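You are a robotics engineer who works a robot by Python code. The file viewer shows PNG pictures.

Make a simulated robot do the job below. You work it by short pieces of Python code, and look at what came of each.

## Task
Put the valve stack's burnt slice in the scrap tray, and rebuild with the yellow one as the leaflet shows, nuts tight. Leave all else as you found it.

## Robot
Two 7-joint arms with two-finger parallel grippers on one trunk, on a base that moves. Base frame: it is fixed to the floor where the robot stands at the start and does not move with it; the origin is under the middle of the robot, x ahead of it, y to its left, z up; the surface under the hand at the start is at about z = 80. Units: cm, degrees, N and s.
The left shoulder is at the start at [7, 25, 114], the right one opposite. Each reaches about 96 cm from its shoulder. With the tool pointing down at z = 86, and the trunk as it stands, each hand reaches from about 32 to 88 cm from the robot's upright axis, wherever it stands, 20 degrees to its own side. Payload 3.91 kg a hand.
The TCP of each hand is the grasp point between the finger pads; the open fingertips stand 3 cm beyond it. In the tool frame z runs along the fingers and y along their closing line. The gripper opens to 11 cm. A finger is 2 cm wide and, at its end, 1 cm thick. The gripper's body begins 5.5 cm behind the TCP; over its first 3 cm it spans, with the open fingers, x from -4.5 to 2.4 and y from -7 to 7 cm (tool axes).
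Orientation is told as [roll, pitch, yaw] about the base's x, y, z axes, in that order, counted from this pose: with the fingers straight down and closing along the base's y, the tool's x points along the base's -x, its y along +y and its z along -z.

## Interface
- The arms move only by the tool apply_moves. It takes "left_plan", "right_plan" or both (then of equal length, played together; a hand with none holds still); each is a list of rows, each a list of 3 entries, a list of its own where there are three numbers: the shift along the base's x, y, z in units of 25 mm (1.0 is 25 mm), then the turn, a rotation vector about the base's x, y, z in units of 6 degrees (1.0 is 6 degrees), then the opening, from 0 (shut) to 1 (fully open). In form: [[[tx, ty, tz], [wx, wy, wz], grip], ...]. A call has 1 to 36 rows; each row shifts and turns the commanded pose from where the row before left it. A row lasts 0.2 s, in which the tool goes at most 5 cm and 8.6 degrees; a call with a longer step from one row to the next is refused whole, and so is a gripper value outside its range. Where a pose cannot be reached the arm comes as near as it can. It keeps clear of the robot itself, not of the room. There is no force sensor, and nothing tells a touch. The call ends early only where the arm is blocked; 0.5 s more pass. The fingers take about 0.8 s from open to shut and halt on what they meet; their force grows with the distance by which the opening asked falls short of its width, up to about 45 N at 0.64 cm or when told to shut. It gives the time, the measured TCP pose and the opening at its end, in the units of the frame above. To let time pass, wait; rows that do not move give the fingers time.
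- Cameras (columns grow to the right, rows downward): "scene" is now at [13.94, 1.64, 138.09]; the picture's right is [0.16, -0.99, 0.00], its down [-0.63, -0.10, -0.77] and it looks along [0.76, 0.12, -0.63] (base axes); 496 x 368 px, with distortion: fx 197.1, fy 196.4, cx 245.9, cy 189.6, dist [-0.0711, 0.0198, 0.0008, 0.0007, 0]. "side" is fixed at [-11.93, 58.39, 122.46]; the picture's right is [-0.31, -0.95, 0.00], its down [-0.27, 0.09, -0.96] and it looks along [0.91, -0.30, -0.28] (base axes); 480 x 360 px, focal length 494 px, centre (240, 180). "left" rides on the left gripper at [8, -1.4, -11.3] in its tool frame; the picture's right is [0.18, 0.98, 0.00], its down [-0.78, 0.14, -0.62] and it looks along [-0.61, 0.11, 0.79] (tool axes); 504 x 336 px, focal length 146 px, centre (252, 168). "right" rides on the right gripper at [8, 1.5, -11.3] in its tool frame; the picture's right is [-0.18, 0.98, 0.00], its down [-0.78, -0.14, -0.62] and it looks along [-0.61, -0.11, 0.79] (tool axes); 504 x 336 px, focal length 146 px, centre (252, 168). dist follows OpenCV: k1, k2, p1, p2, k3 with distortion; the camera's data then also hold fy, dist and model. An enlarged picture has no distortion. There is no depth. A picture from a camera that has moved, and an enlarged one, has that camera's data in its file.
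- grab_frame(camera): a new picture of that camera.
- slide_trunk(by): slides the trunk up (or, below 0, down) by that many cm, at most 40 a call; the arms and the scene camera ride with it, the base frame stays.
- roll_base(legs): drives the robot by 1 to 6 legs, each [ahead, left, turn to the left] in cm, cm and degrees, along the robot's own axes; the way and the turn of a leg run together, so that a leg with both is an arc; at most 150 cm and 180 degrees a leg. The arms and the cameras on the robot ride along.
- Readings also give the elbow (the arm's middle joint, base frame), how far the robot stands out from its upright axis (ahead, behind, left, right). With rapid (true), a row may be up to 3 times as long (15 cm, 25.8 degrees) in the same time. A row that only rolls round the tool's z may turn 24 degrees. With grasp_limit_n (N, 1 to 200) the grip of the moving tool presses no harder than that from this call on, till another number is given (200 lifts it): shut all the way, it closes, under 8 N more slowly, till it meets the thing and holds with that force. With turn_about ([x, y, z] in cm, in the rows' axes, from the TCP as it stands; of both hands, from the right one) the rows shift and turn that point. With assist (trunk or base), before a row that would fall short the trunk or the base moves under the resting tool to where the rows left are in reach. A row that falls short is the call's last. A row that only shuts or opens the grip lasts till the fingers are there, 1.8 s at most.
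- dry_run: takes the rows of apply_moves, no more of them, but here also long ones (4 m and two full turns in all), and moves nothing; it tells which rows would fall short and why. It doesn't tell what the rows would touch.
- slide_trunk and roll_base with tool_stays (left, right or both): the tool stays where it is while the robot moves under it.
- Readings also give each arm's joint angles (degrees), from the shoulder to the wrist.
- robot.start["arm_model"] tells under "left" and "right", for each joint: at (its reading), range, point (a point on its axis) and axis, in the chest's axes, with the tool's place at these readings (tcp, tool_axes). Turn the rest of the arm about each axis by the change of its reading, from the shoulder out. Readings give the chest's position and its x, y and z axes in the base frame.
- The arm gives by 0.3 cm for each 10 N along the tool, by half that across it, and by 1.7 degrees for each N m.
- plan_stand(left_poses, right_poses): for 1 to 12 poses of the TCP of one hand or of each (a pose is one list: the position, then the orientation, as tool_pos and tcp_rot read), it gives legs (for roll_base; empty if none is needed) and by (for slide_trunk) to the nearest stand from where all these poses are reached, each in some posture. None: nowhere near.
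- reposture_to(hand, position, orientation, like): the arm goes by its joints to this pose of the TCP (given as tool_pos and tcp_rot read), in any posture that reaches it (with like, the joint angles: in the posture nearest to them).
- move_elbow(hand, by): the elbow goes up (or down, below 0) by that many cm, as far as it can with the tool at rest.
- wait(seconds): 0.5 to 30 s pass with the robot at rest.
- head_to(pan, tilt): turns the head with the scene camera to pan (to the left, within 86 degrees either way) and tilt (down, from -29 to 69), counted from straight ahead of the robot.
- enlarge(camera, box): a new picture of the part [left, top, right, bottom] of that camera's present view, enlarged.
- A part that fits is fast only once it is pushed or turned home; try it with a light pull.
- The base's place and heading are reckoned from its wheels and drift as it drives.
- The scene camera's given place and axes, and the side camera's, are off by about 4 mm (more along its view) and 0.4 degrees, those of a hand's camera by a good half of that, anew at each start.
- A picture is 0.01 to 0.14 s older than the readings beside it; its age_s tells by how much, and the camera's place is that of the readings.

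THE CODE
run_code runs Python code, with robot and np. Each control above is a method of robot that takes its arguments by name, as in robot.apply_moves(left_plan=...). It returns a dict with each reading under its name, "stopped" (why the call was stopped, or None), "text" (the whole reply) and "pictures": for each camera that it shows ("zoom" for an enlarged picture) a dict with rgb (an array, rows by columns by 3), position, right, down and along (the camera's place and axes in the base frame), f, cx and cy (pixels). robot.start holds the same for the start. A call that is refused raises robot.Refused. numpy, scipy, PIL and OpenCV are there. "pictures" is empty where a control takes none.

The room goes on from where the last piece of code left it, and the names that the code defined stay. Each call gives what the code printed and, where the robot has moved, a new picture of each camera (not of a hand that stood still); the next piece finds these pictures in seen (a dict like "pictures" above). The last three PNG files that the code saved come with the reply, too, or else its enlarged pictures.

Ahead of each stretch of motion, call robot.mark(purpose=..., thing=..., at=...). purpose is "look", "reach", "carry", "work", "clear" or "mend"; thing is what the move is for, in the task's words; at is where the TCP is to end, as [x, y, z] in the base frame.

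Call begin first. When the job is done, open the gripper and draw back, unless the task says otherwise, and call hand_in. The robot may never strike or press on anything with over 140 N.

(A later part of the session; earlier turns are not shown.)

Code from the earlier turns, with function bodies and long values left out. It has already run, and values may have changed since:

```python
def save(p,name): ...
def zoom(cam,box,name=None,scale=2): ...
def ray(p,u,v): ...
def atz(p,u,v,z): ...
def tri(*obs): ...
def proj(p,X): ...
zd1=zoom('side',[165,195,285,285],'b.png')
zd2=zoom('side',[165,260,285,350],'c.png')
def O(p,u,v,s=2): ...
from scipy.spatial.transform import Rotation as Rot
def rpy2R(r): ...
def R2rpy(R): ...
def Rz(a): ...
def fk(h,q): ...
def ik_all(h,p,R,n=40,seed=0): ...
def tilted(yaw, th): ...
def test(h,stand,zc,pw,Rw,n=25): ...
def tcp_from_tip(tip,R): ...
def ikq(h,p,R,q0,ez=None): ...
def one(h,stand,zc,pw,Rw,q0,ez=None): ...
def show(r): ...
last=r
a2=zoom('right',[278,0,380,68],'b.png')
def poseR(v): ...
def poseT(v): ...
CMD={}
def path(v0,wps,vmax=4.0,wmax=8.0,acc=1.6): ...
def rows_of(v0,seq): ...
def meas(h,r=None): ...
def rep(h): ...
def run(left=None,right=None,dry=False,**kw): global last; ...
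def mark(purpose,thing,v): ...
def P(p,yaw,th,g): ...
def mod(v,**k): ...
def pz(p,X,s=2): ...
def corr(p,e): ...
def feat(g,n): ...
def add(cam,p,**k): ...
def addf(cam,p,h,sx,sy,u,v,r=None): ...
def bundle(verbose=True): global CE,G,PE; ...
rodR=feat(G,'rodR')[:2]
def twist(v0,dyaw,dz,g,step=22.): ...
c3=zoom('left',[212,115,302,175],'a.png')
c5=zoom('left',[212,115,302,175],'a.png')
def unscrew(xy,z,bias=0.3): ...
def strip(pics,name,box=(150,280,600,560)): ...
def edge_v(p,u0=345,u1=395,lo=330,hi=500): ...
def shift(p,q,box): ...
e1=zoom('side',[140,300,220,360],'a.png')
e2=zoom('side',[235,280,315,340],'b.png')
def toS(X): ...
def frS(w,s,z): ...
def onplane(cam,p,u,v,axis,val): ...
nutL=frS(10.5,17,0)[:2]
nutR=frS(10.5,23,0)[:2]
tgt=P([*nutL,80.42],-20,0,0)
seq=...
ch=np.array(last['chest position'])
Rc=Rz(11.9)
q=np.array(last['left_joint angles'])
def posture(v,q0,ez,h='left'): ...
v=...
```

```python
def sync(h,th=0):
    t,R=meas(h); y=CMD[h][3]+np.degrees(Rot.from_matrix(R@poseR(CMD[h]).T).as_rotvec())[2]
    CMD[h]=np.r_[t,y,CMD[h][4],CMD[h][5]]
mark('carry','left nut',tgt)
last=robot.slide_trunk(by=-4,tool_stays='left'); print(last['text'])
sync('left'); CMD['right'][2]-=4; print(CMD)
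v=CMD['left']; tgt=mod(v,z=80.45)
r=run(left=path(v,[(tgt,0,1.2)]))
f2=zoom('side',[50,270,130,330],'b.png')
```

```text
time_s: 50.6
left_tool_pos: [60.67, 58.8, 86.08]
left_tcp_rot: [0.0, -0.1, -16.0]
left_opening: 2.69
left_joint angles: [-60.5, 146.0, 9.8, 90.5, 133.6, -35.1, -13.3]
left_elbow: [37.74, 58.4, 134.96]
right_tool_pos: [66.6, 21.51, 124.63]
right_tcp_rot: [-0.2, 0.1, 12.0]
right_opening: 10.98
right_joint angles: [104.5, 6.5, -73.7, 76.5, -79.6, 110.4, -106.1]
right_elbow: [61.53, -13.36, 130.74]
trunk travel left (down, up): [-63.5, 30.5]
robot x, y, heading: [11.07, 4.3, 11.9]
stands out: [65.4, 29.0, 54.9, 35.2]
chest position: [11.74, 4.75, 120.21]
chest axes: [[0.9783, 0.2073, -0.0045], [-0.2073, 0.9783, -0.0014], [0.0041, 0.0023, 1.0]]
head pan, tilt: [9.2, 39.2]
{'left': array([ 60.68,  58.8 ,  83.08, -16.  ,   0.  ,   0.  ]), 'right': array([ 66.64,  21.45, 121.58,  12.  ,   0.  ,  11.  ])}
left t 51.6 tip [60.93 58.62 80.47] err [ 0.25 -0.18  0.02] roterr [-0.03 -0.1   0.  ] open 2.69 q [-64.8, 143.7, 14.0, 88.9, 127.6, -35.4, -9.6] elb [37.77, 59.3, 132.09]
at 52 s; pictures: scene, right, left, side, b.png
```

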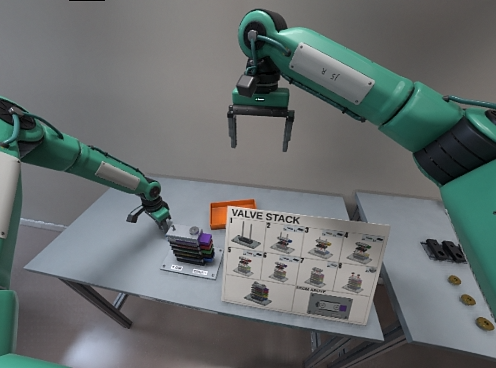

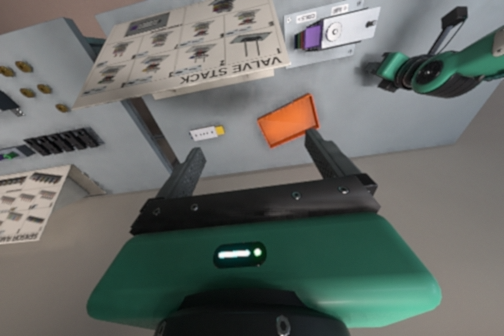

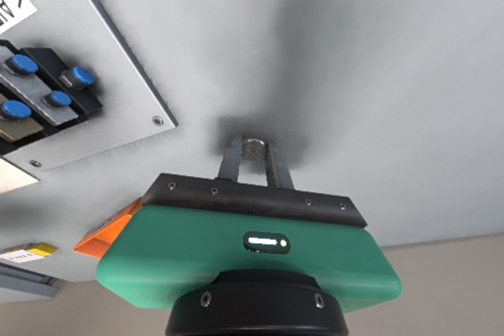

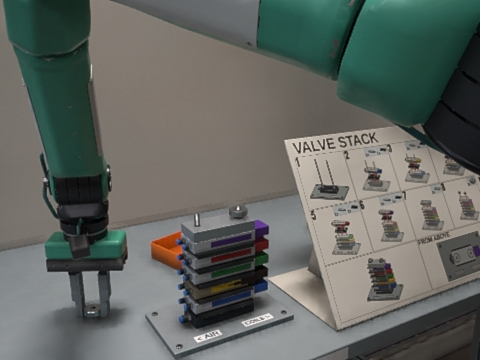

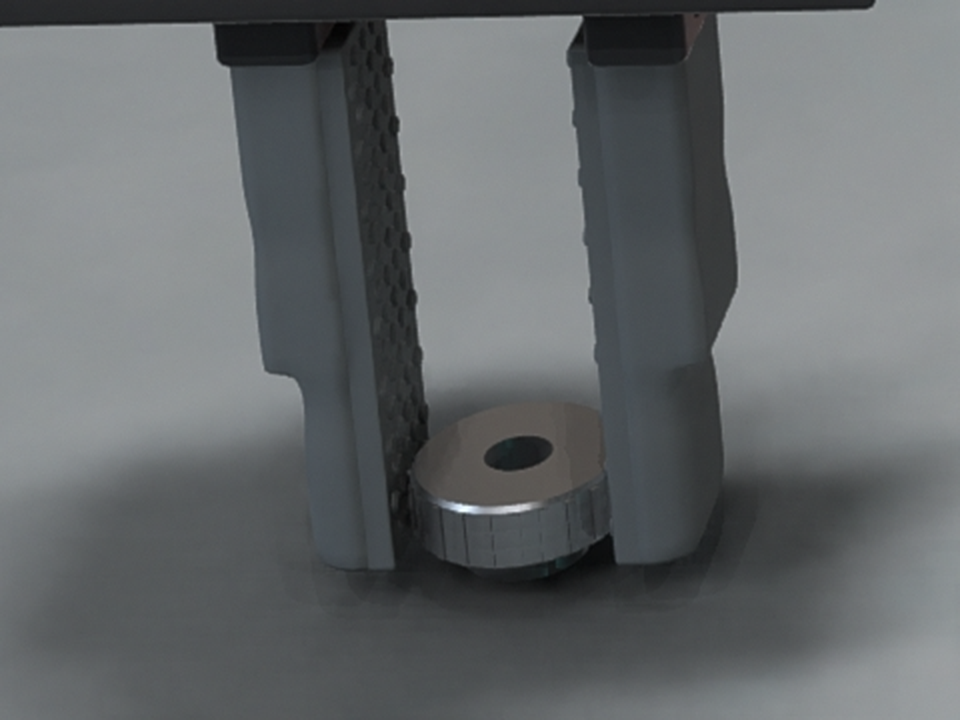

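```python
ch=np.array([11.7,4.75,119.95])
def sweep(qa,qb,h='left'):
    for t in np.linspace(0,1,9):
        q=qa+(qb-qa)*t; p,R,PP=fk(h,q); p=Rc@p+ch; R=Rc@R
        print(round(t,2),'tip',np.round(toS(p+3*R[:,2])),'z',np.round(R[:,2],1),'elb',np.round(toS(Rc@PP[3]+ch)))
va=P([60.9,58.6,102],-60,0,4.2); vb=P([*rodR,112],-190,0,4.6)
qa=posture(va,[-50,135,20,110,120,-50,-60],136); print(qa)
for ez in [138,132,126]:
    qb=posture(vb,[113,50,-125,119,93,-69,-150],ez); print(qb)
qb=posture(vb,[113,50,-125,119,93,-69,-150],130); sweep(qa[0],qb[0])
```

```text
(array([-48., 128.,  34.,  94., 115., -70., -47.]), np.float64(0.0), array([ 26.,  65., 136.]))
(array([ 131.,   48., -118.,  116.,  116.,  -82., -142.]), np.float64(0.0), array([ 29.,  63., 138.]))
(array([ 117.,   51., -101.,  116.,  110.,  -92., -138.]), np.float64(0.0), array([ 30.,  64., 132.]))
(array([ 102.,   51.,  -83.,  116.,  105., -102., -135.]), np.float64(0.0), array([ 32.,  65., 126.]))
0.0 tip [ 10.  17. 102.] z [-0. -0. -1.] elb [-22.  30. 136.]
0.12 tip [  5.  26. 106.] z [ 0. -0. -1.] elb [-31.  34. 137.]
0.25 tip [ -1.  30. 106.] z [ 0.1 -0.1 -1. ] elb [-39.  37. 133.]
0.38 tip [ -3.  29. 103.] z [ 0.1 -0.2 -1. ] elb [-42.  38. 126.]
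0.5 tip [ -3.  23. 101.] z [ 0.1 -0.4 -0.9] elb [-40.  39. 120.]
0.62 tip [ -1.  14. 101.] z [ 0.1 -0.4 -0.9] elb [-35.  38. 116.]
0.75 tip [  1.   6. 104.] z [ 0.  -0.4 -0.9] elb [-28.  36. 116.]
0.88 tip [  1.  -1. 108.] z [-0.  -0.3 -1. ] elb [-21.  33. 121.]
1.0 tip [ -0.  -4. 112.] z [-0.  0. -1.] elb [-17.  29. 130.]
at 52 s; pictures: none, as the robot has not moved
```

```python
v=CMD['left']; lo=mod(v,dz=-0.1); op=mod(lo,g=4.0); va=P([*v[:2],107],-70,0,4.4)
mark('clear','left nut',va)
r=run(left=[lo,op]+path(op,[(mod(op,dz=3),1,2),(va,0,None)],wmax=8.3))
NUTL=np.array([60.9,58.65])
vb=P([*rodR,110],-190,0,4.4)
qb=posture(vb,[113,50,-125,119,93,-69,-150],136); print(qb)
sweep(np.array(last['left_joint angles']),qb[0])
g1=zoom('side',[50,280,130,340],'b.png')
```

```text
left t 54.6 tip [ 60.66  59.02 107.04] err [-0.02  0.22  0.04] roterr [-0.22  0.03 -0.3 ] open 4.37 q [-39.2, 131.4, 28.0, 93.0, 121.6, -71.6, -60.7] elb [25.16, 63.19, 139.76] 
(array([ 127.,   49., -116.,  117.,  112.,  -83., -141.]), np.float64(0.0), array([ 29.,  63., 136.]))
0.0 tip [ 10.  17. 108.] z [ 0.  0. -1.] elb [-24.  28. 140.]
0.12 tip [  4.  27. 110.] z [ 0.1 -0.  -1. ] elb [-34.  33. 139.]
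0.25 tip [ -2.  31. 108.] z [ 0.1 -0.1 -1. ] elb [-41.  36. 134.]
0.38 tip [ -3.  28. 104.] z [ 0.2 -0.3 -0.9] elb [-43.  38. 127.]
0.5 tip [ -2.  21. 101.] z [ 0.2 -0.4 -0.9] elb [-40.  39. 120.]
0.62 tip [  0.  11. 101.] z [ 0.1 -0.5 -0.8] elb [-34.  38. 117.]
0.75 tip [  1.   3. 104.] z [ 0.  -0.5 -0.9] elb [-27.  36. 119.]
0.88 tip [  1.  -3. 107.] z [-0.  -0.3 -1. ] elb [-21.  32. 126.]
1.0 tip [  0.  -3. 110.] z [ 0.  0. -1.] elb [-20.  28. 136.]
at 55 s; pictures: scene, left, side, b.png
```

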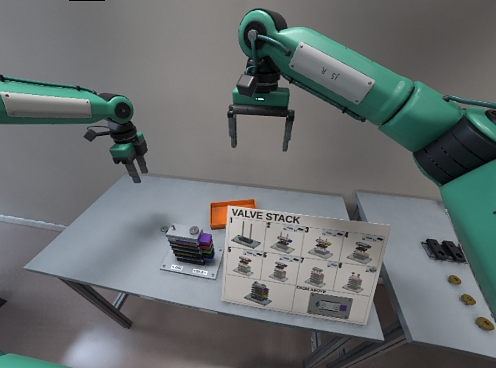

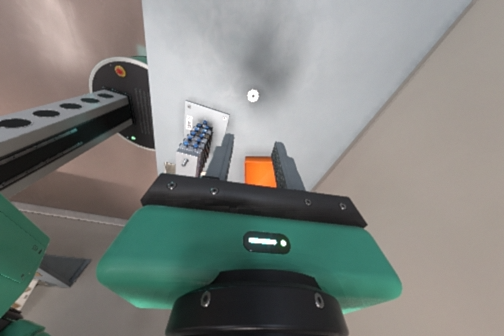

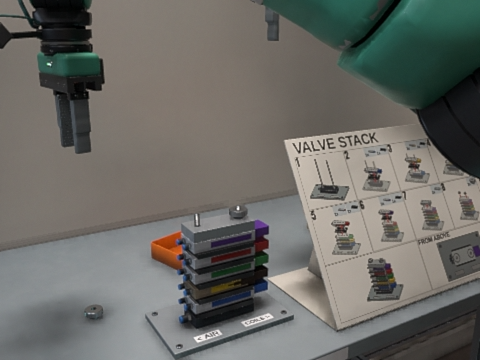

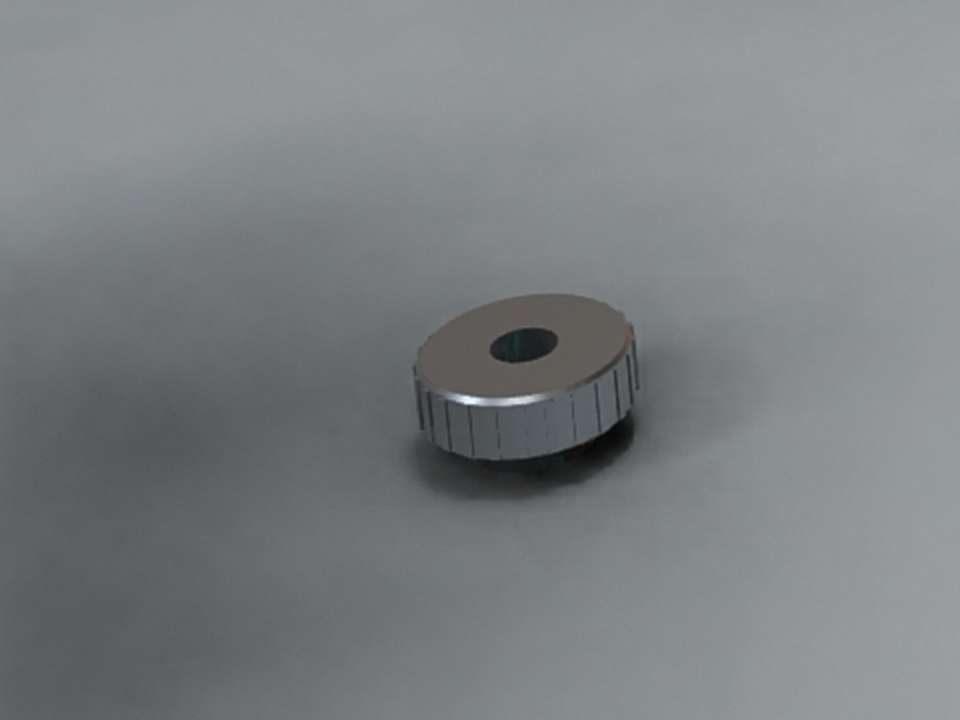

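```python
vb=P([*rodR,113],-195,0,4.4)
qb=posture(vb,[125,50,-125,119,105,-75,-150],141); print(qb)
sweep(np.array(last['left_joint angles']),qb[0])
mark('reach','right nut',vb)
try:
    last=robot.reposture_to(hand='left',position=poseT(vb).tolist(),orientation=R2rpy(poseR(vb)).tolist(),like=qb[0].tolist()); print(last['text'])
    CMD['left']=vb.copy(); rep('left')
except robot.Refused as e: print('refused',e)
```

```text
(array([ 137.,   45., -125.,  115.,  120.,  -79., -150.]), np.float64(0.0), array([ 28.,  61., 141.]))
0.0 tip [ 10.  17. 108.] z [ 0.  0. -1.] elb [-24.  28. 140.]
0.12 tip [  4.  28. 111.] z [ 0.1 -0.  -1. ] elb [-34.  33. 139.]
0.25 tip [ -2.  31. 108.] z [ 0.2 -0.2 -1. ] elb [-42.  36. 133.]
0.38 tip [ -3.  27. 104.] z [ 0.2 -0.4 -0.9] elb [-43.  38. 126.]
0.5 tip [ -0.  19. 102.] z [ 0.2 -0.5 -0.8] elb [-39.  39. 119.]
0.62 tip [  2.   8. 103.] z [ 0.1 -0.6 -0.8] elb [-32.  37. 117.]
0.75 tip [  2.  -1. 106.] z [ 0.  -0.5 -0.8] elb [-25.  35. 121.]
0.88 tip [  1.  -5. 109.] z [-0.  -0.3 -0.9] elb [-20.  31. 130.]
1.0 tip [  0.  -4. 113.] z [-0. -0. -1.] elb [-21.  26. 141.]
time_s: 61.8
left_tool_pos: [54.98, 36.78, 116.07]
left_tcp_rot: [0.0, 0.0, 165.2]
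left_opening: 4.37
left_joint angles: [133.4, 47.2, -119.0, 115.6, 117.2, -82.9, -147.5]
left_elbow: [28.0, 62.34, 138.88]
right_tool_pos: [66.63, 21.51, 124.58]
right_tcp_rot: [-0.2, 0.1, 12.0]
right_opening: 10.98
right_joint angles: [104.3, 6.3, -73.3, 76.2, -79.9, 110.8, -106.2]
right_elbow: [61.61, -13.31, 130.23]
trunk travel left (down, up): [-63.5, 30.5]
robot x, y, heading: [11.07, 4.3, 11.9]
stands out: [62.5, 29.0, 61.5, 35.1]
chest position: [11.79, 4.62, 119.98]
chest axes: [[0.9783, 0.2073, -0.0041], [-0.2073, 0.9783, -0.0012], [0.0037, 0.0021, 1.0]]
head pan, tilt: [9.2, 39.2]
left t 61.8 tip [ 54.98  36.78 113.07] err [0.16 0.08 0.07] roterr [0.  0.  0.2] open 4.37 q [133.4, 47.2, -119.0, 115.6, 117.2, -82.9, -147.5] elb [28.0, 62.34, 138.88]
at 62 s; pictures: scene, left, side
```

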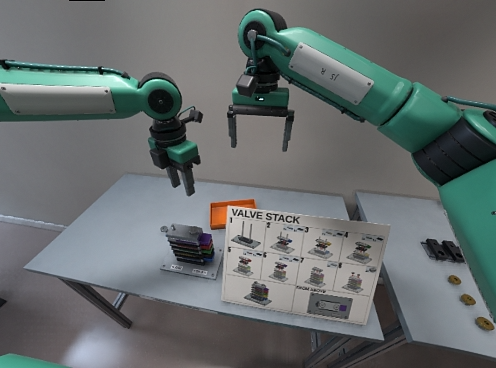

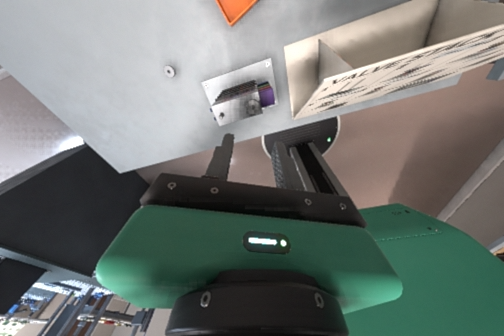

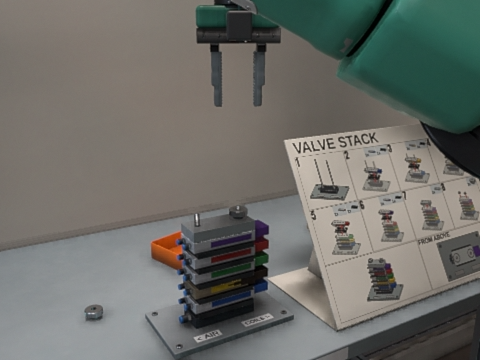

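```python
rodL=feat(G,'rodL')[:2]; rodR=feat(G,'rodR')[:2]
tgt=P([*rodR,96.6],-212,0,4.0)
mark('reach','right nut',tgt)
r=run(left=path(CMD['left'],[(mod(tgt,z=99.5),1,None),(tgt,0,1.5)]))
h1=zoom('left',[212,115,302,175],'a.png')
h2=zoom('side',[200,180,280,240],'b.png')
```

```text
left t 63.5 tip [54.74 36.81 96.73] err [-0.04  0.05  0.13] roterr [-0.03  0.14  0.1 ] open 4.03 q [114.7, 48.3, -122.0, 120.2, 97.8, -71.0, -157.8] elb [32.29, 63.8, 130.61]
at 63 s; pictures: scene, left, side, a.png, b.png
```

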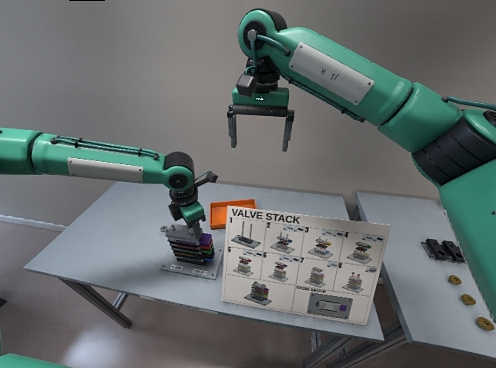

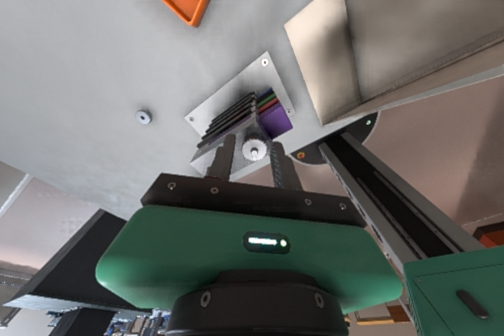

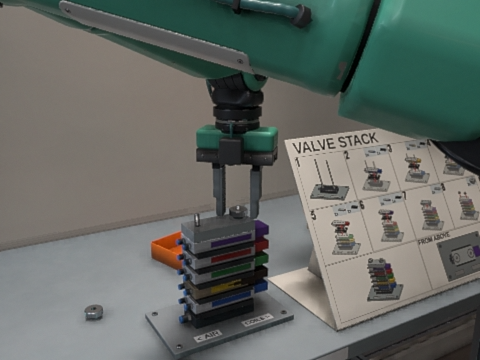

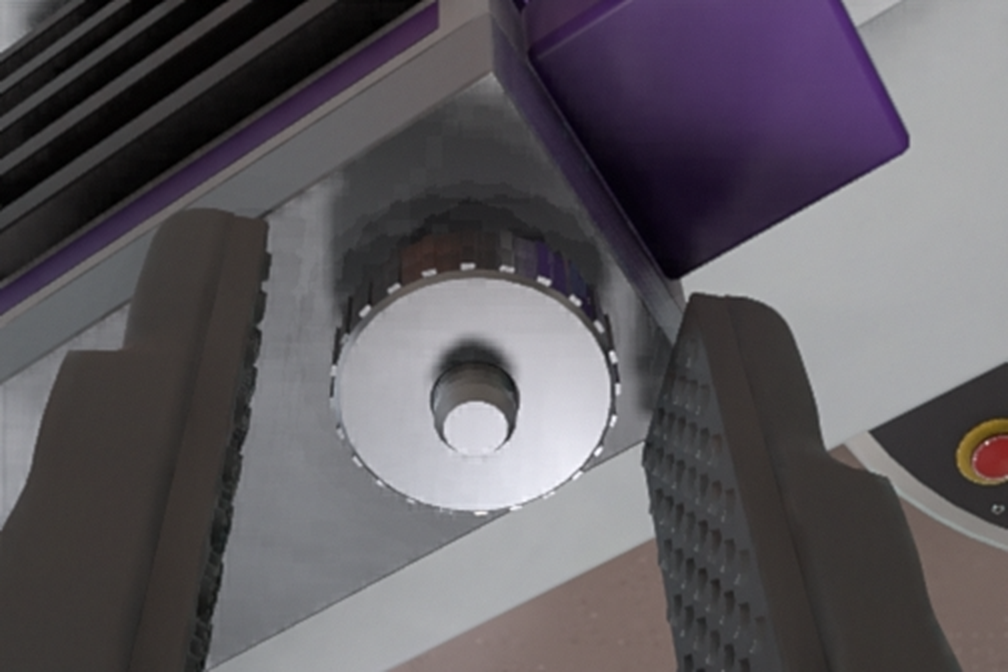

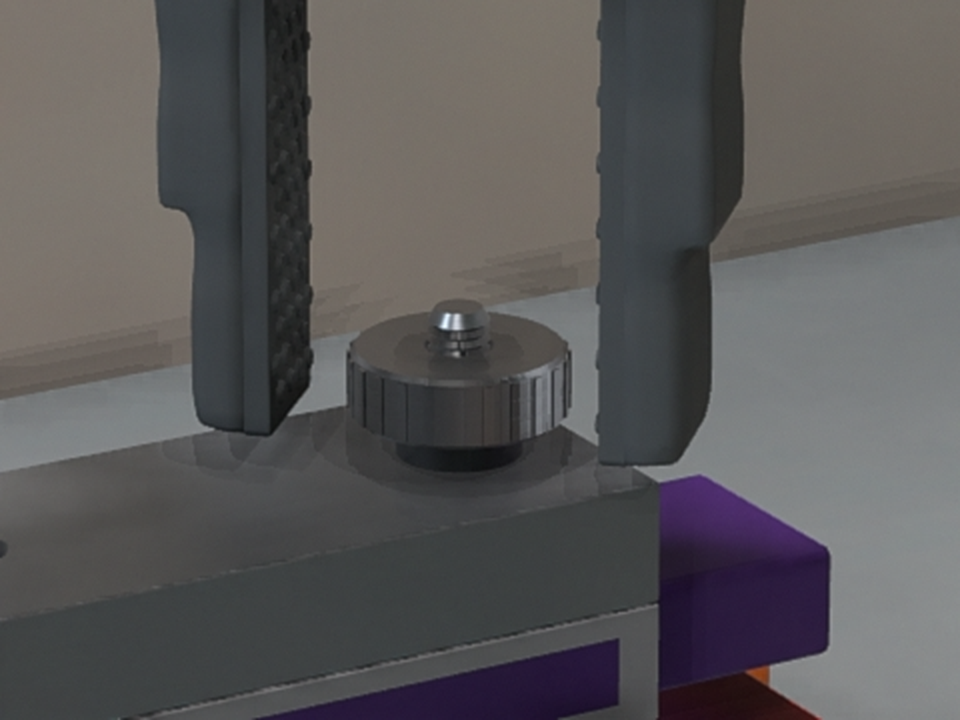

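```python
add('left',h1,rodR=(475,428),BR=(494,74))
YA,YB=-212,112
cR=rodR+[-0.05,-0.07]
v=P([*cR,96.55],YA,0,0)
mark('work','right nut',v)
r=run(left=[v]+twist(v,324,0.15,0,step=23.5)); kR=1
shots=[zoom('side',[200,180,280,240])]
for i in range(3):
    r=unscrew(cR,96.55+0.11*kR,bias=0.05 if kR<2 else 0.3); kR+=1
    shots.append(zoom('side',[200,180,280,240]))
    if r['stopped'] or (kR>2 and meas('left')[0][2]-CMD['left'][2]>-0.1): break
strip(shots,'b.png',(280,240,620,520)); print(kR)
```

```text
left t 67.2 tip [54.78 36.91 96.74] err [0.04 0.22 0.04] roterr [0.17 0.39 0.  ] open 2.65 q [119.1, 46.3, -127.0, 120.3, 100.1, -67.8, 165.5] elb [32.39, 62.88, 132.6] 
left t 74.4 tip [54.76 36.77 96.81] err [ 0.02  0.08 -0.01] roterr [-0.06 -0.13  0.  ] open 2.65 q [118.9, 46.4, -126.8, 120.4, 99.8, -67.6, 166.0] elb [32.36, 62.85, 132.96] 
left t 81.7 tip [54.71 36.68 97.02] err [-0.03 -0.01 -0.16] roterr [-0.15 -0.17  0.  ] open 2.65 q [119.2, 46.6, -127.0, 120.5, 100.1, -67.5, 165.6] elb [32.15, 63.21, 132.75] 
left t 89.0 tip [54.69 36.69 97.07] err [-0.05  0.   -0.22] roterr [ 0.02  0.22 -0.1 ] open 2.64 q [119.2, 46.5, -126.8, 120.4, 100.4, -67.8, 165.4] elb [32.28, 63.12, 132.76] 
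4
at 89 s; pictures: scene, left, side, b.png
```

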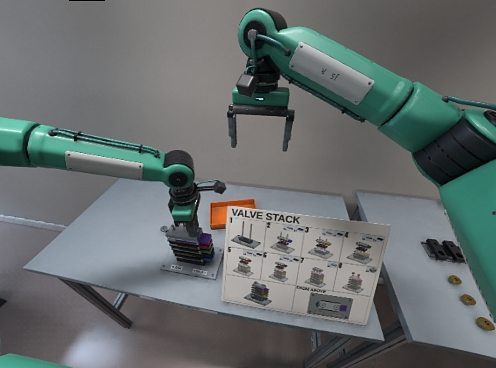

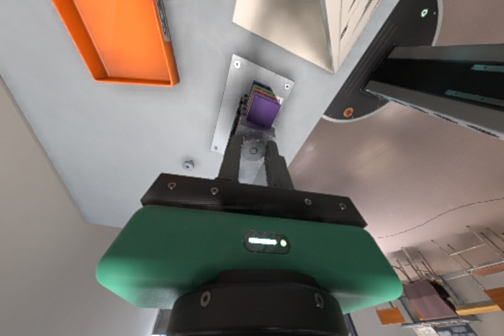

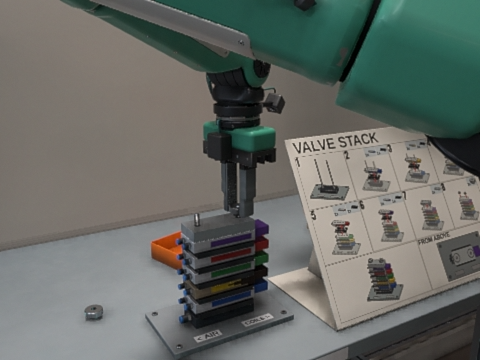

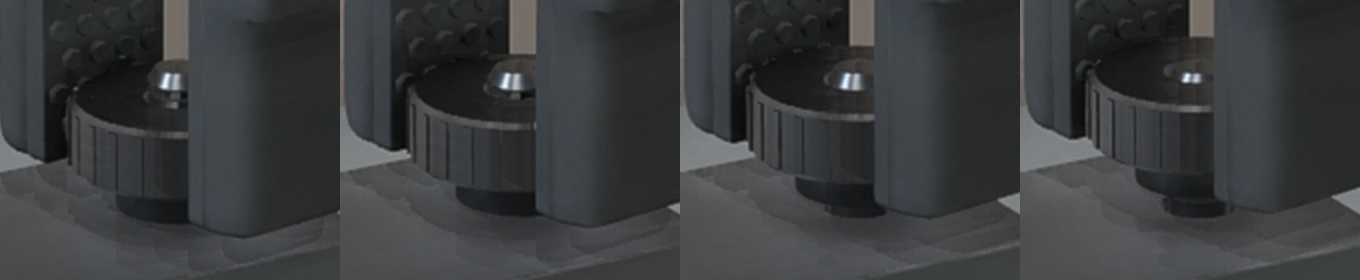

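```python
r=unscrew(cR,96.55+0.11*kR,bias=0.3); kR+=1
shots.append(zoom('side',[200,180,280,240]))
strip(shots[-2:],'b.png',(280,200,620,520))
h3=zoom('left',[212,115,302,175],'a.png')
```

```text
left t 96.3 tip [54.66 36.74 97.55] err [-0.08  0.05  0.15] roterr [0.11 0.26 0.2 ] open 2.62 q [119.5, 46.5, -126.6, 120.5, 100.6, -68.3, 165.8] elb [32.38, 63.05, 133.08]
at 96 s; pictures: scene, left, side, b.png, a.png
```

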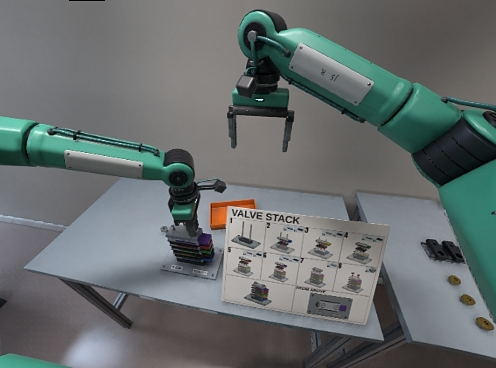

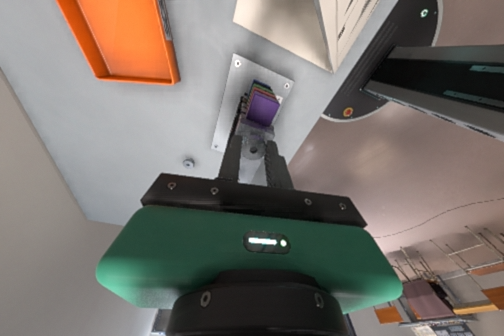

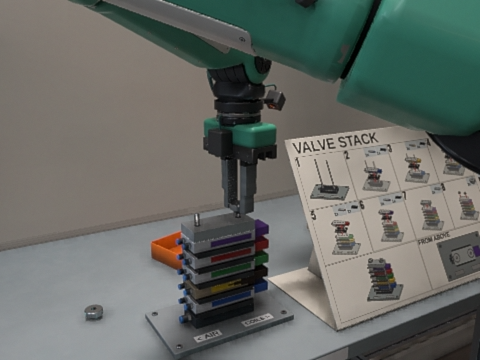

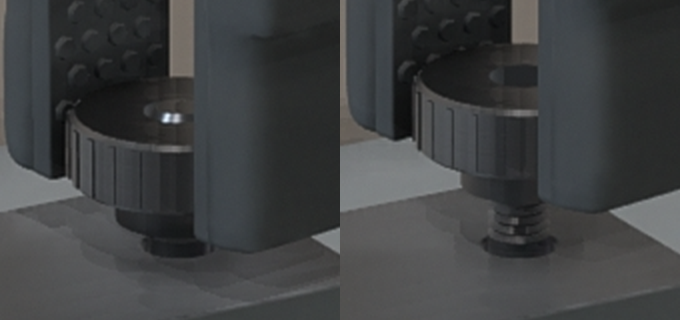

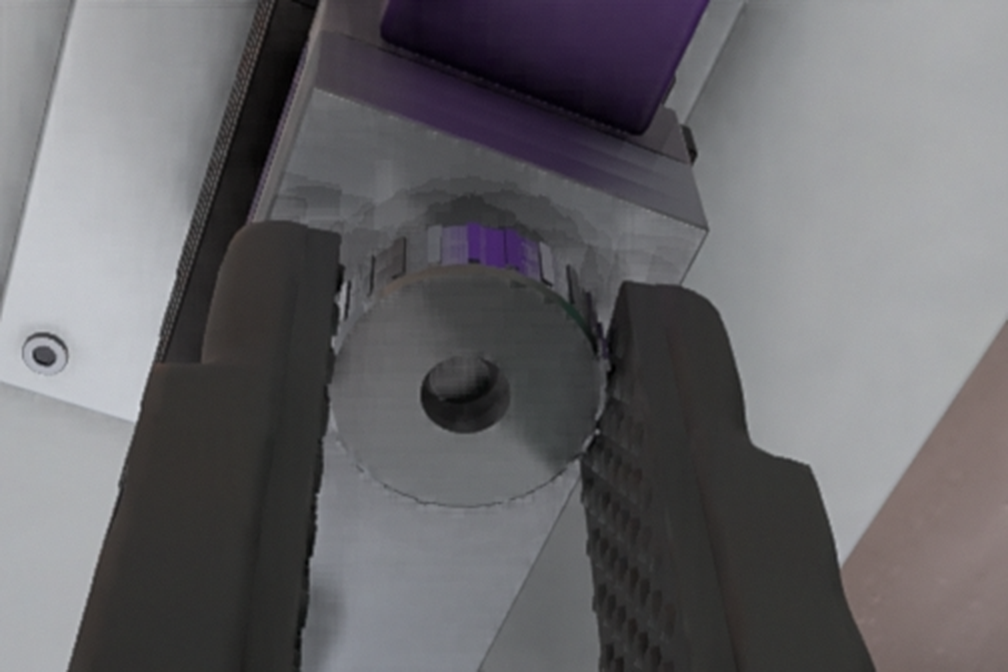

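```python
YS=G[3]+90
v=CMD['left']; tgt=P([*nutR,80.33],100,0,0)
seq=path(v,[(mod(v,z=101),1.0,1.5),(P([*(0.2*v[:2]+.8*nutR),100.5],104,0,0),6,None),(mod(tgt,z=88),3,None),(mod(tgt,z=81.6),.5,None),(tgt,0,1)])
run(left=seq,dry=True)
mark('carry','right nut',tgt)
r=run(left=seq)
f3=zoom('side',[5,275,125,360],'b.png')
f4=zoom('left',[212,115,302,175],'a.png')
```

```text
15 rows; every row is in reach
left t 99.8 tip [59.57 64.84 80.53] err [-0.21  0.09  0.2 ] roterr [ 0.23 -0.16  0.2 ] open 2.62 q [92.3, 60.7, -120.2, 83.8, 94.1, -61.9, 110.1] elb [26.51, 68.04, 119.98]
at 100 s; pictures: scene, left, side, b.png, a.png
```

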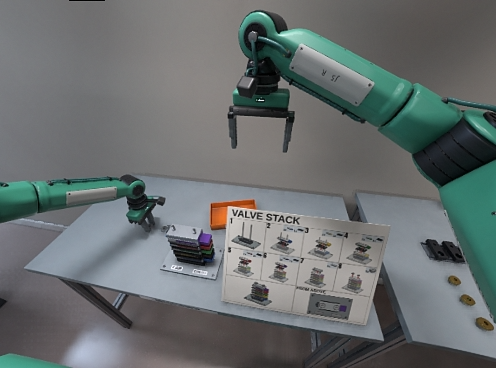

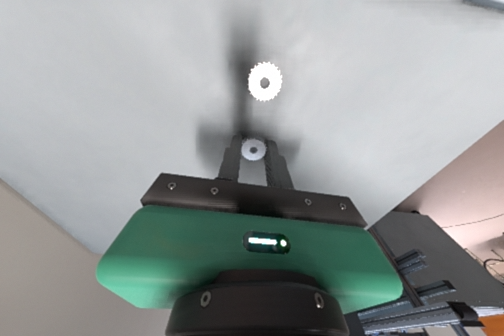

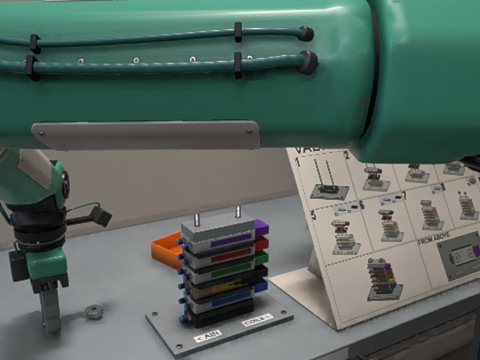

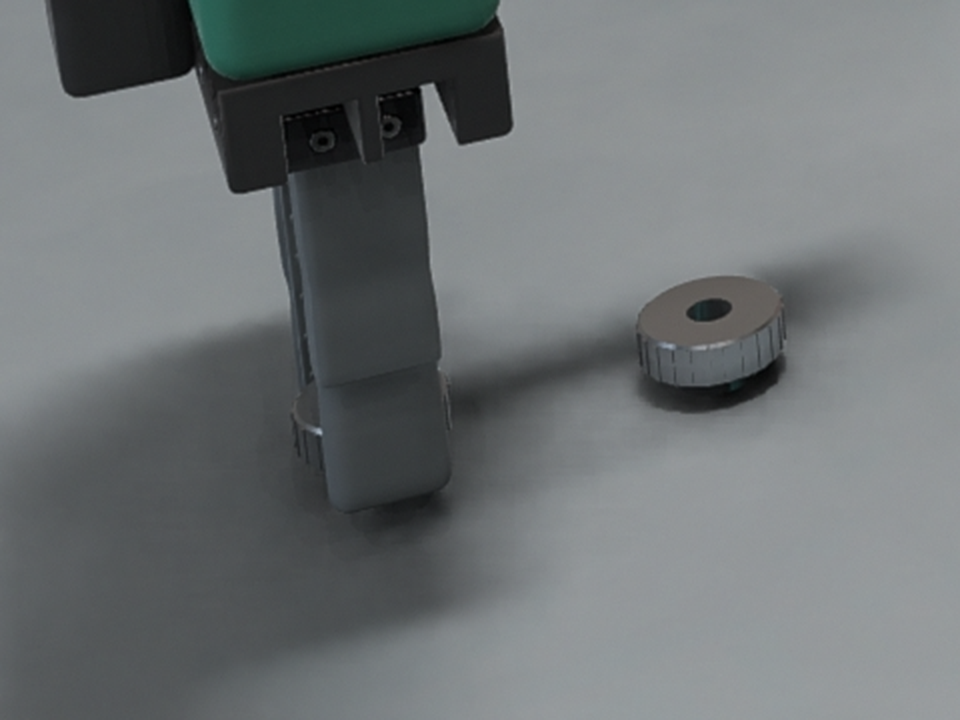

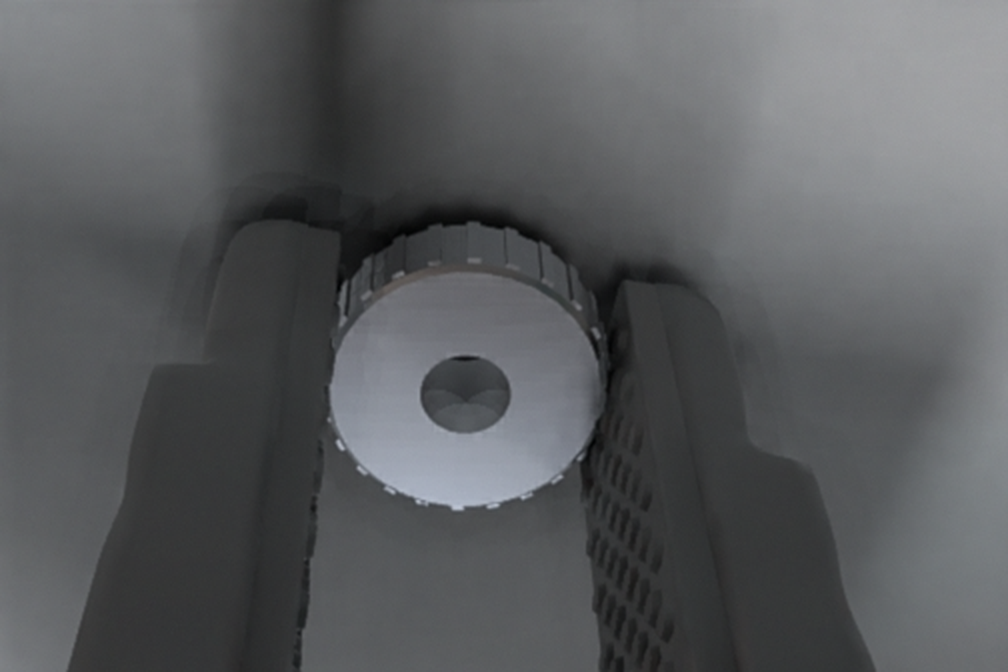

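```python
TH=45; S0=0.3
def S(w,s,z,g,th=TH,dy=0): return P(frS(w,s,z),YS+dy,th,g)
v=CMD['left']; lo=mod(v,dz=-0.05); op=mod(lo,g=4.2)
NUTR=np.array([59.65,64.8])
tgt=S(0,S0,95.55,6.2)
seq=[lo,op]+path(op,[(mod(op,dz=4),1.5,2.5),(S(5,17,95,6.2,25),4,None),(S(0,5,101,6.2),3,None),(S(0,S0+1,96.8,6.2),.5,None),(tgt,0,1.5)])
run(left=seq,dry=True)
mark('reach','end plate',tgt)
r=run(left=seq)
i1=zoom('left',[180,80,330,180],'a.png')
i2=zoom('side',[160,180,280,270],'b.png')
```

```text
14 rows; every row is in reach
left t 103.1 tip [53.89 40.37 95.63] err [-0.15 -0.04  0.08] roterr [-0.13  0.12  0.1 ] open 6.13 q [95.8, 73.9, -110.1, 113.0, 129.3, -52.9, 109.0] elb [17.87, 70.12, 120.74]
at 103 s; pictures: scene, left, side, a.png, b.png
```

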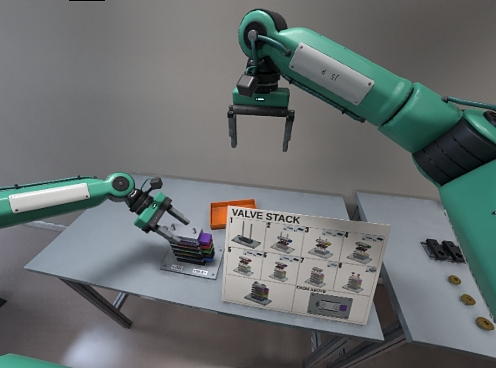

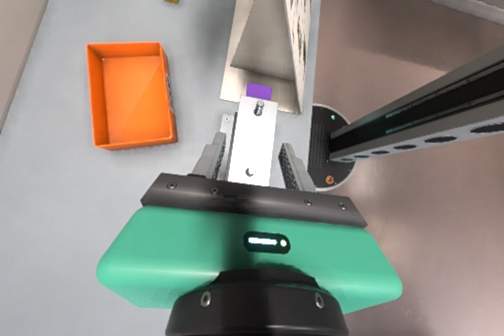

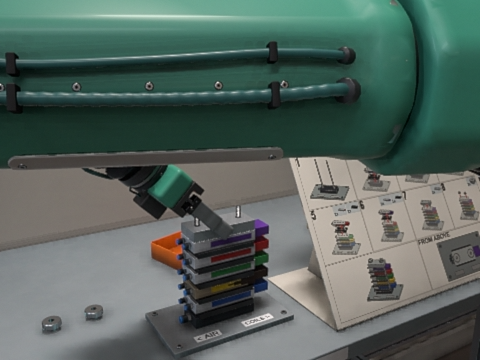

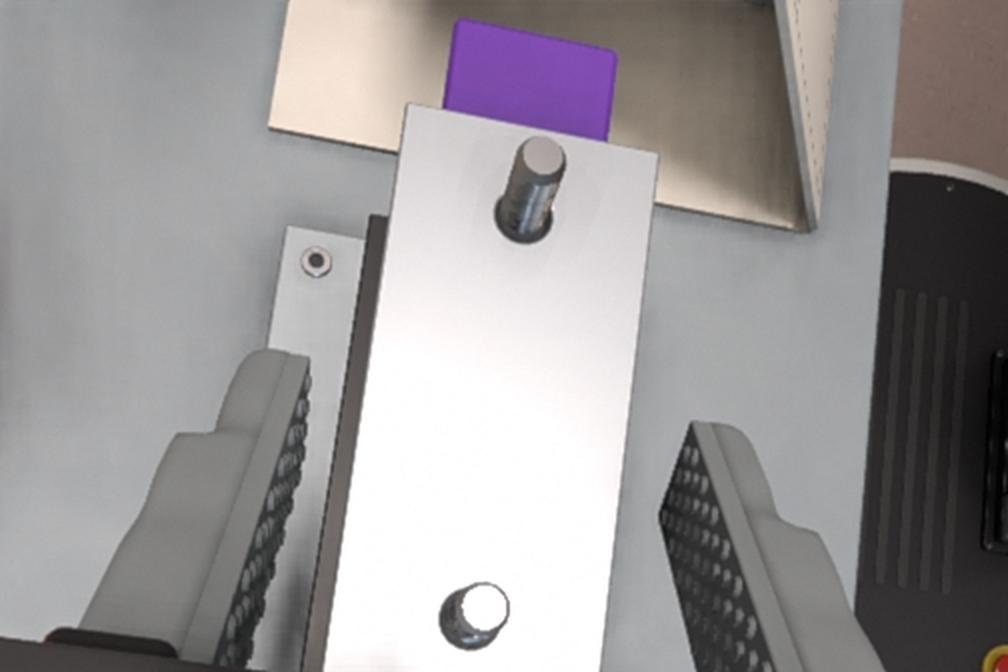

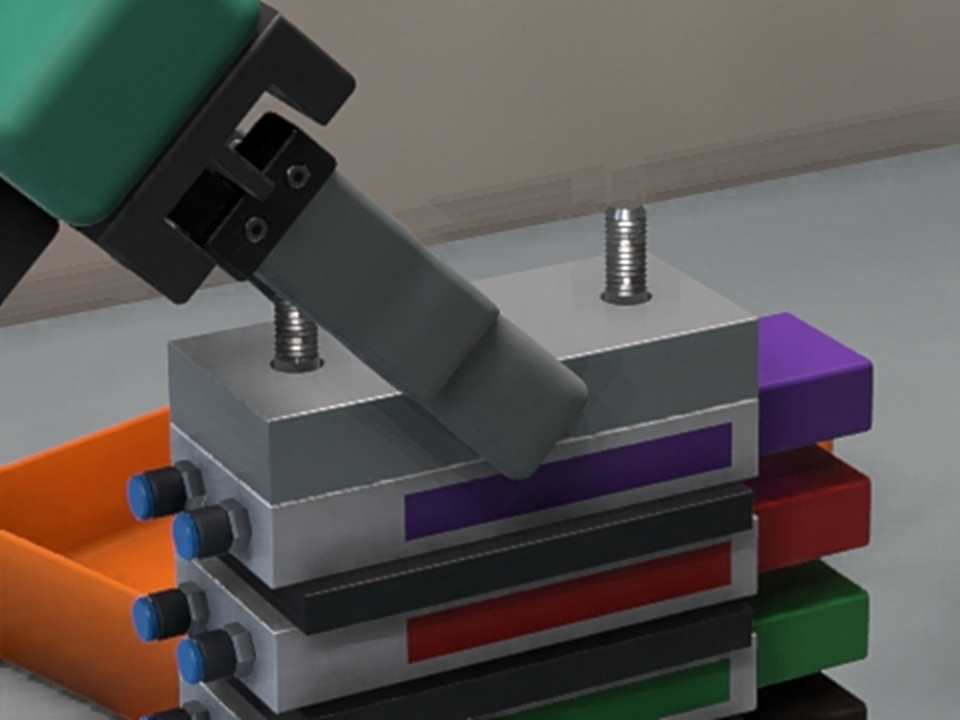

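```python
def handcam(p,h='left',th=TH,r=None):
    # camera expressed in a level frame riding on the hand: origin at fingertip centre, axes (w,s,z)
    t,R=meas(h,r); q=corr(p,CE[h]); M=tilted(90,th)@R.T
    for k in ['right','down','along']: q[k]=M@q[k]
    q['position']=M@(q['position']-t); return q
def hp(q,u,v,dz): return atz(*O(q,u,v),dz)
q=handcam(i1); print(q['position'],q['along'])
for z0 in (95.55,95.65):
    a=hp(q,544,158,98.01-z0);b=hp(q,485,607,98.01-z0); print('rods',a,b,np.linalg.norm(a-b),np.degrees(np.arctan2(a[0]-b[0],b[1]-a[1])))
    a=hp(q,524,215,96.13-z0);b=hp(q,468,620,96.13-z0); print('holes',a,b,np.linalg.norm(a-b),np.degrees(np.arctan2(a[0]-b[0],b[1]-a[1])))
    print('corners',hp(q,407,103,96.13-z0),hp(q,659,156,96.13-z0),hp(q,323,670,96.13-z0),hp(q,601,670,96.13-z0))
print('pad corners',hp(q,309,357,.69),hp(q,692,421,.69),hp(q,659,516,-.69))
print(toS(meas('left')[0]))
add('left',i1,rodR=(544,158),rodL=(485,607),BR=(407,103),FR=(659,156),sBR=(316,261))
addf('left',i1,'left',1,-1,309,357);addf('left',i1,'left',1,1,692,421);addf('left',i1,'left',-1,1,659,516)
bundle()
```

```text
[ 1.62  4.55 15.86] [-0.11 -0.12 -0.99]
rods [ 0.1  -3.6   2.46] [0.1  3.09 2.46] 6.685775906956152 -0.025940110544209163
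holes [ 0.09 -3.68  0.58] [0.13 3.12 0.58] 6.805916220694498 -0.30338007115519133
corners [ 2.26 -5.23  0.58] [-2.06 -5.18  0.58] [2.24 4.2  0.58] [-2.09  3.62  0.58]
rods [ 0.09 -3.66  2.36] [0.09 3.08 2.36] 6.735653876544596 -0.025940110544207633
holes [ 0.08 -3.74  0.48] [0.12 3.12 0.48] 6.850445124162456 -0.3033800711551905
corners [ 2.27 -5.29  0.48] [-2.09 -5.24  0.48] [2.25 4.2  0.48] [-2.11  3.61  0.48]
pad corners [ 3.18 -0.63  0.69] [-3.1  -0.64  0.69] [-3.11  0.7  -0.69]
[-0.15  0.29 95.63]
left [-0.1   0.02 -0.12 -0.33 -0.12 -0.18]
right [-0.07 -0.01  0.46  0.1  -0.06  0.06]
scene [ 0.22 -0.27  0.72 -0.07  0.1  -0.  ]
side [-0.33 -0.15  0.18  0.01  0.38  0.16]
{'cx': (54.08, 0.02), 'cy': (40.12, 0.02), 'zt': (96.13, 0.03), 'yaw': (11.52, 0.13), 'a': (3.41, 0.02), 'h': (1.88, 0.02), 'L': (4.97, 0.02), 'W': (2.16, 0.01), 'tp': (1.61, 0.04), 'H': (15.12, 0.06), 's1': (8.83, 0.03), 's2': (-8.8, 0.04), 'sw': (4.8, 0.02), 'fx': (0.96, 0.01), 'fo': (0.1, 0.02)}
rms 1.64778849449224 [('left', 'rodL', [-3.0, 4.0]), ('left', 'f', [3.0, -4.0]), ('side', 'f', [4.0, -3.0]), ('side', 'f', [4.0, -4.0])]
rods [53.4  43.45 98.01] [54.76 36.78 98.01]
at 103 s; pictures: none, as the robot has not moved
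```

```python
G[3]=11.56; G[0],G[1]=54.10,40.11   # keep the stack frame used so far
GF=G.copy()
def toS(X): return Rz(GF[3]).T@(np.array(X)-[GF[0],GF[1],0])
def frS(w,s,z): return Rz(GF[3])@np.array([w,s,z])+[GF[0],GF[1],0]
W0=0.06; PW,PS=1.5,21.0
v=S(W0,S0,95.53,0)
mark('carry','end plate',S(PW,PS+S0,80.85,0))
seq=[mod(v,g=6.2),v]+path(v,[(mod(v,z=99.9),0,1.5)])
r=run(left=seq)
j1=zoom('left',[180,80,330,180],'a.png')
j2=zoom('side',[160,160,280,250],'b.png')
```

```text
left t 105.0 tip [54.11 40.4  99.96] err [ 0.01 -0.02  0.06] roterr [-0.31  0.01  0.07] open 4.32 q [102.2, 74.6, -110.5, 114.0, 130.8, -56.6, 112.5] elb [17.4, 70.12, 121.68]
at 105 s; pictures: scene, left, side, a.png, b.png
```

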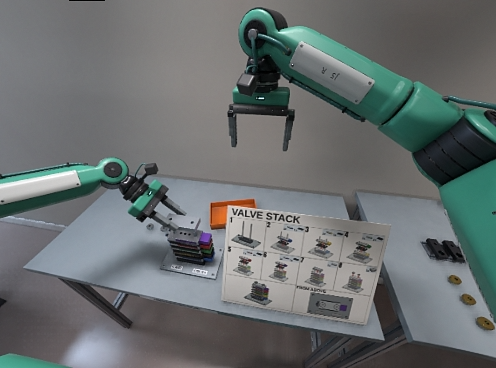

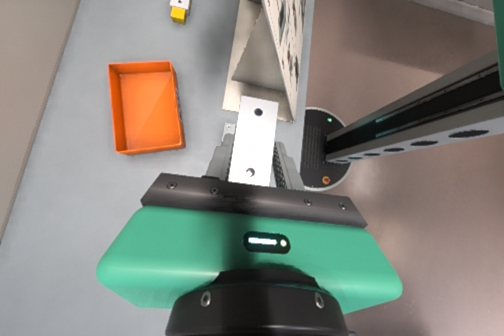

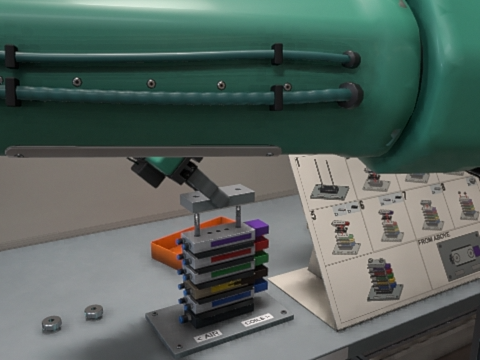

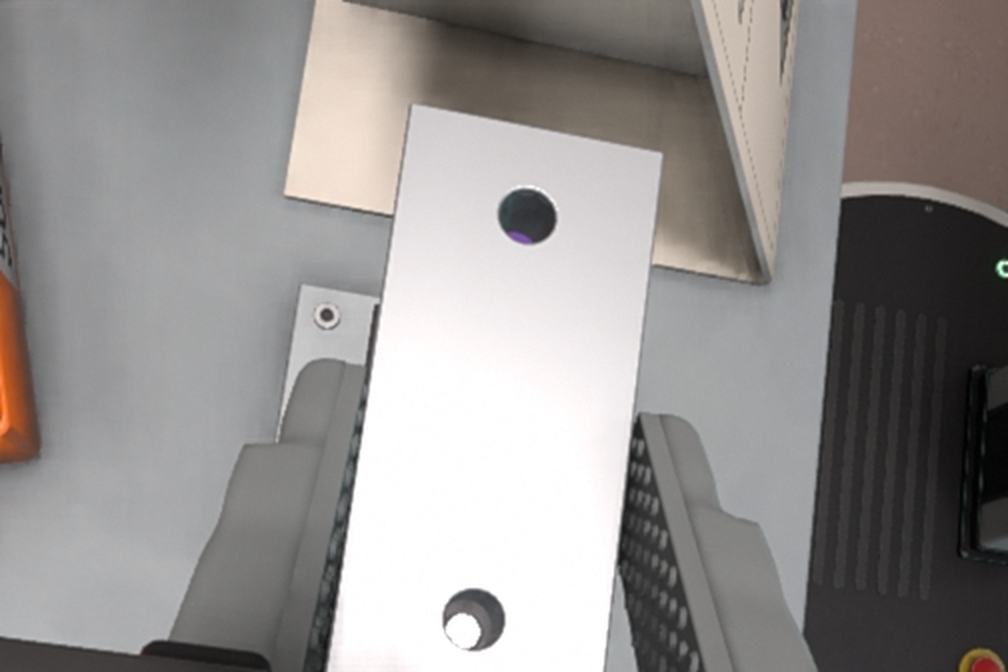

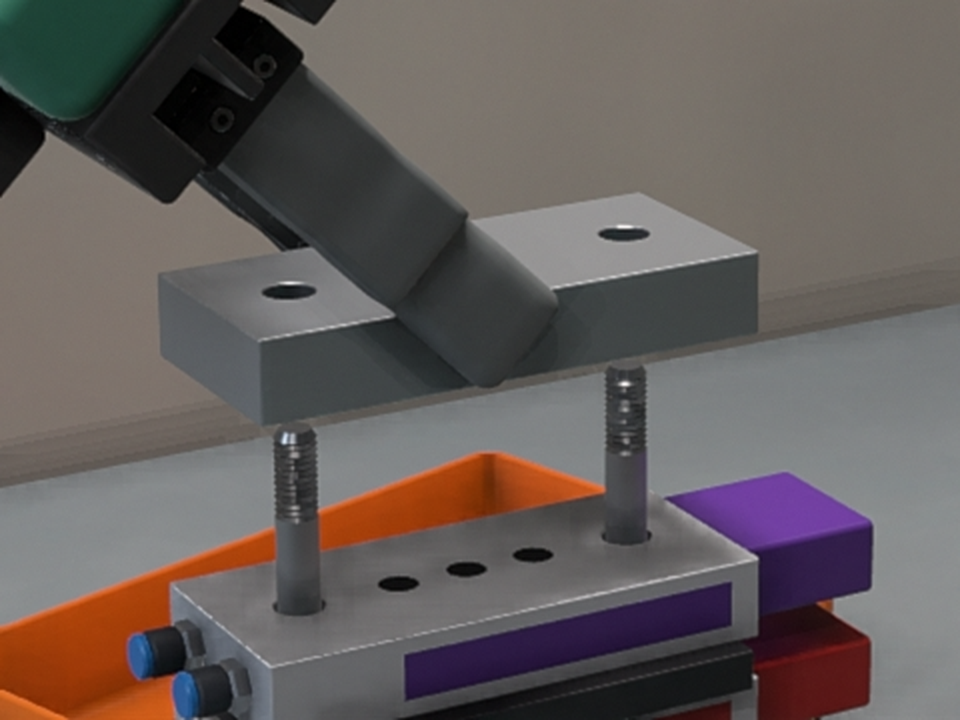

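```python
def to_pile(z,g=0):
    v=CMD['left']; tgt=S(PW,PS+S0,z,g)
    top=max(v[2]+.8,z+3)
    return path(v,[(S(PW,PS+S0-1,top,g),7,None),(mod(tgt,dz=1.0),.5,3.5),(tgt,0,0.9)],vmax=3.5,acc=1.2),tgt
seq,tgt=to_pile(80.80)
print([np.round(toS(s[:3]),1).tolist() for s in seq])
run(left=seq,dry=True)
mark('carry','end plate',tgt)
r=run(left=seq)
k1=zoom('left',[180,80,330,180],'a.png')
k2=zoom('side',[20,270,140,360],'b.png')
```

```text
[[0.1, 1.3, 99.9], [0.3, 3.3, 100.0], [0.5, 6.4, 100.1], [0.7, 9.7, 100.3], [1.0, 12.9, 100.4], [1.2, 16.2, 100.2], [1.4, 19.0, 98.5], [1.5, 20.4, 95.6], [1.5, 20.7, 92.4], [1.5, 20.9, 89.1], [1.5, 21.1, 85.8], [1.5, 21.2, 83.1], [1.5, 21.3, 81.5], [1.5, 21.3, 80.8]]
14 rows; every row is in reach
left t 108.0 tip [51.46 61.33 80.94] err [0.16 0.05 0.14] roterr [-0.2  -0.04  0.14] open 4.32 q [80.7, 73.6, -114.7, 78.2, 146.1, -64.6, 66.8] elb [17.8, 69.84, 116.99]
at 108 s; pictures: scene, left, side, a.png, b.png
```

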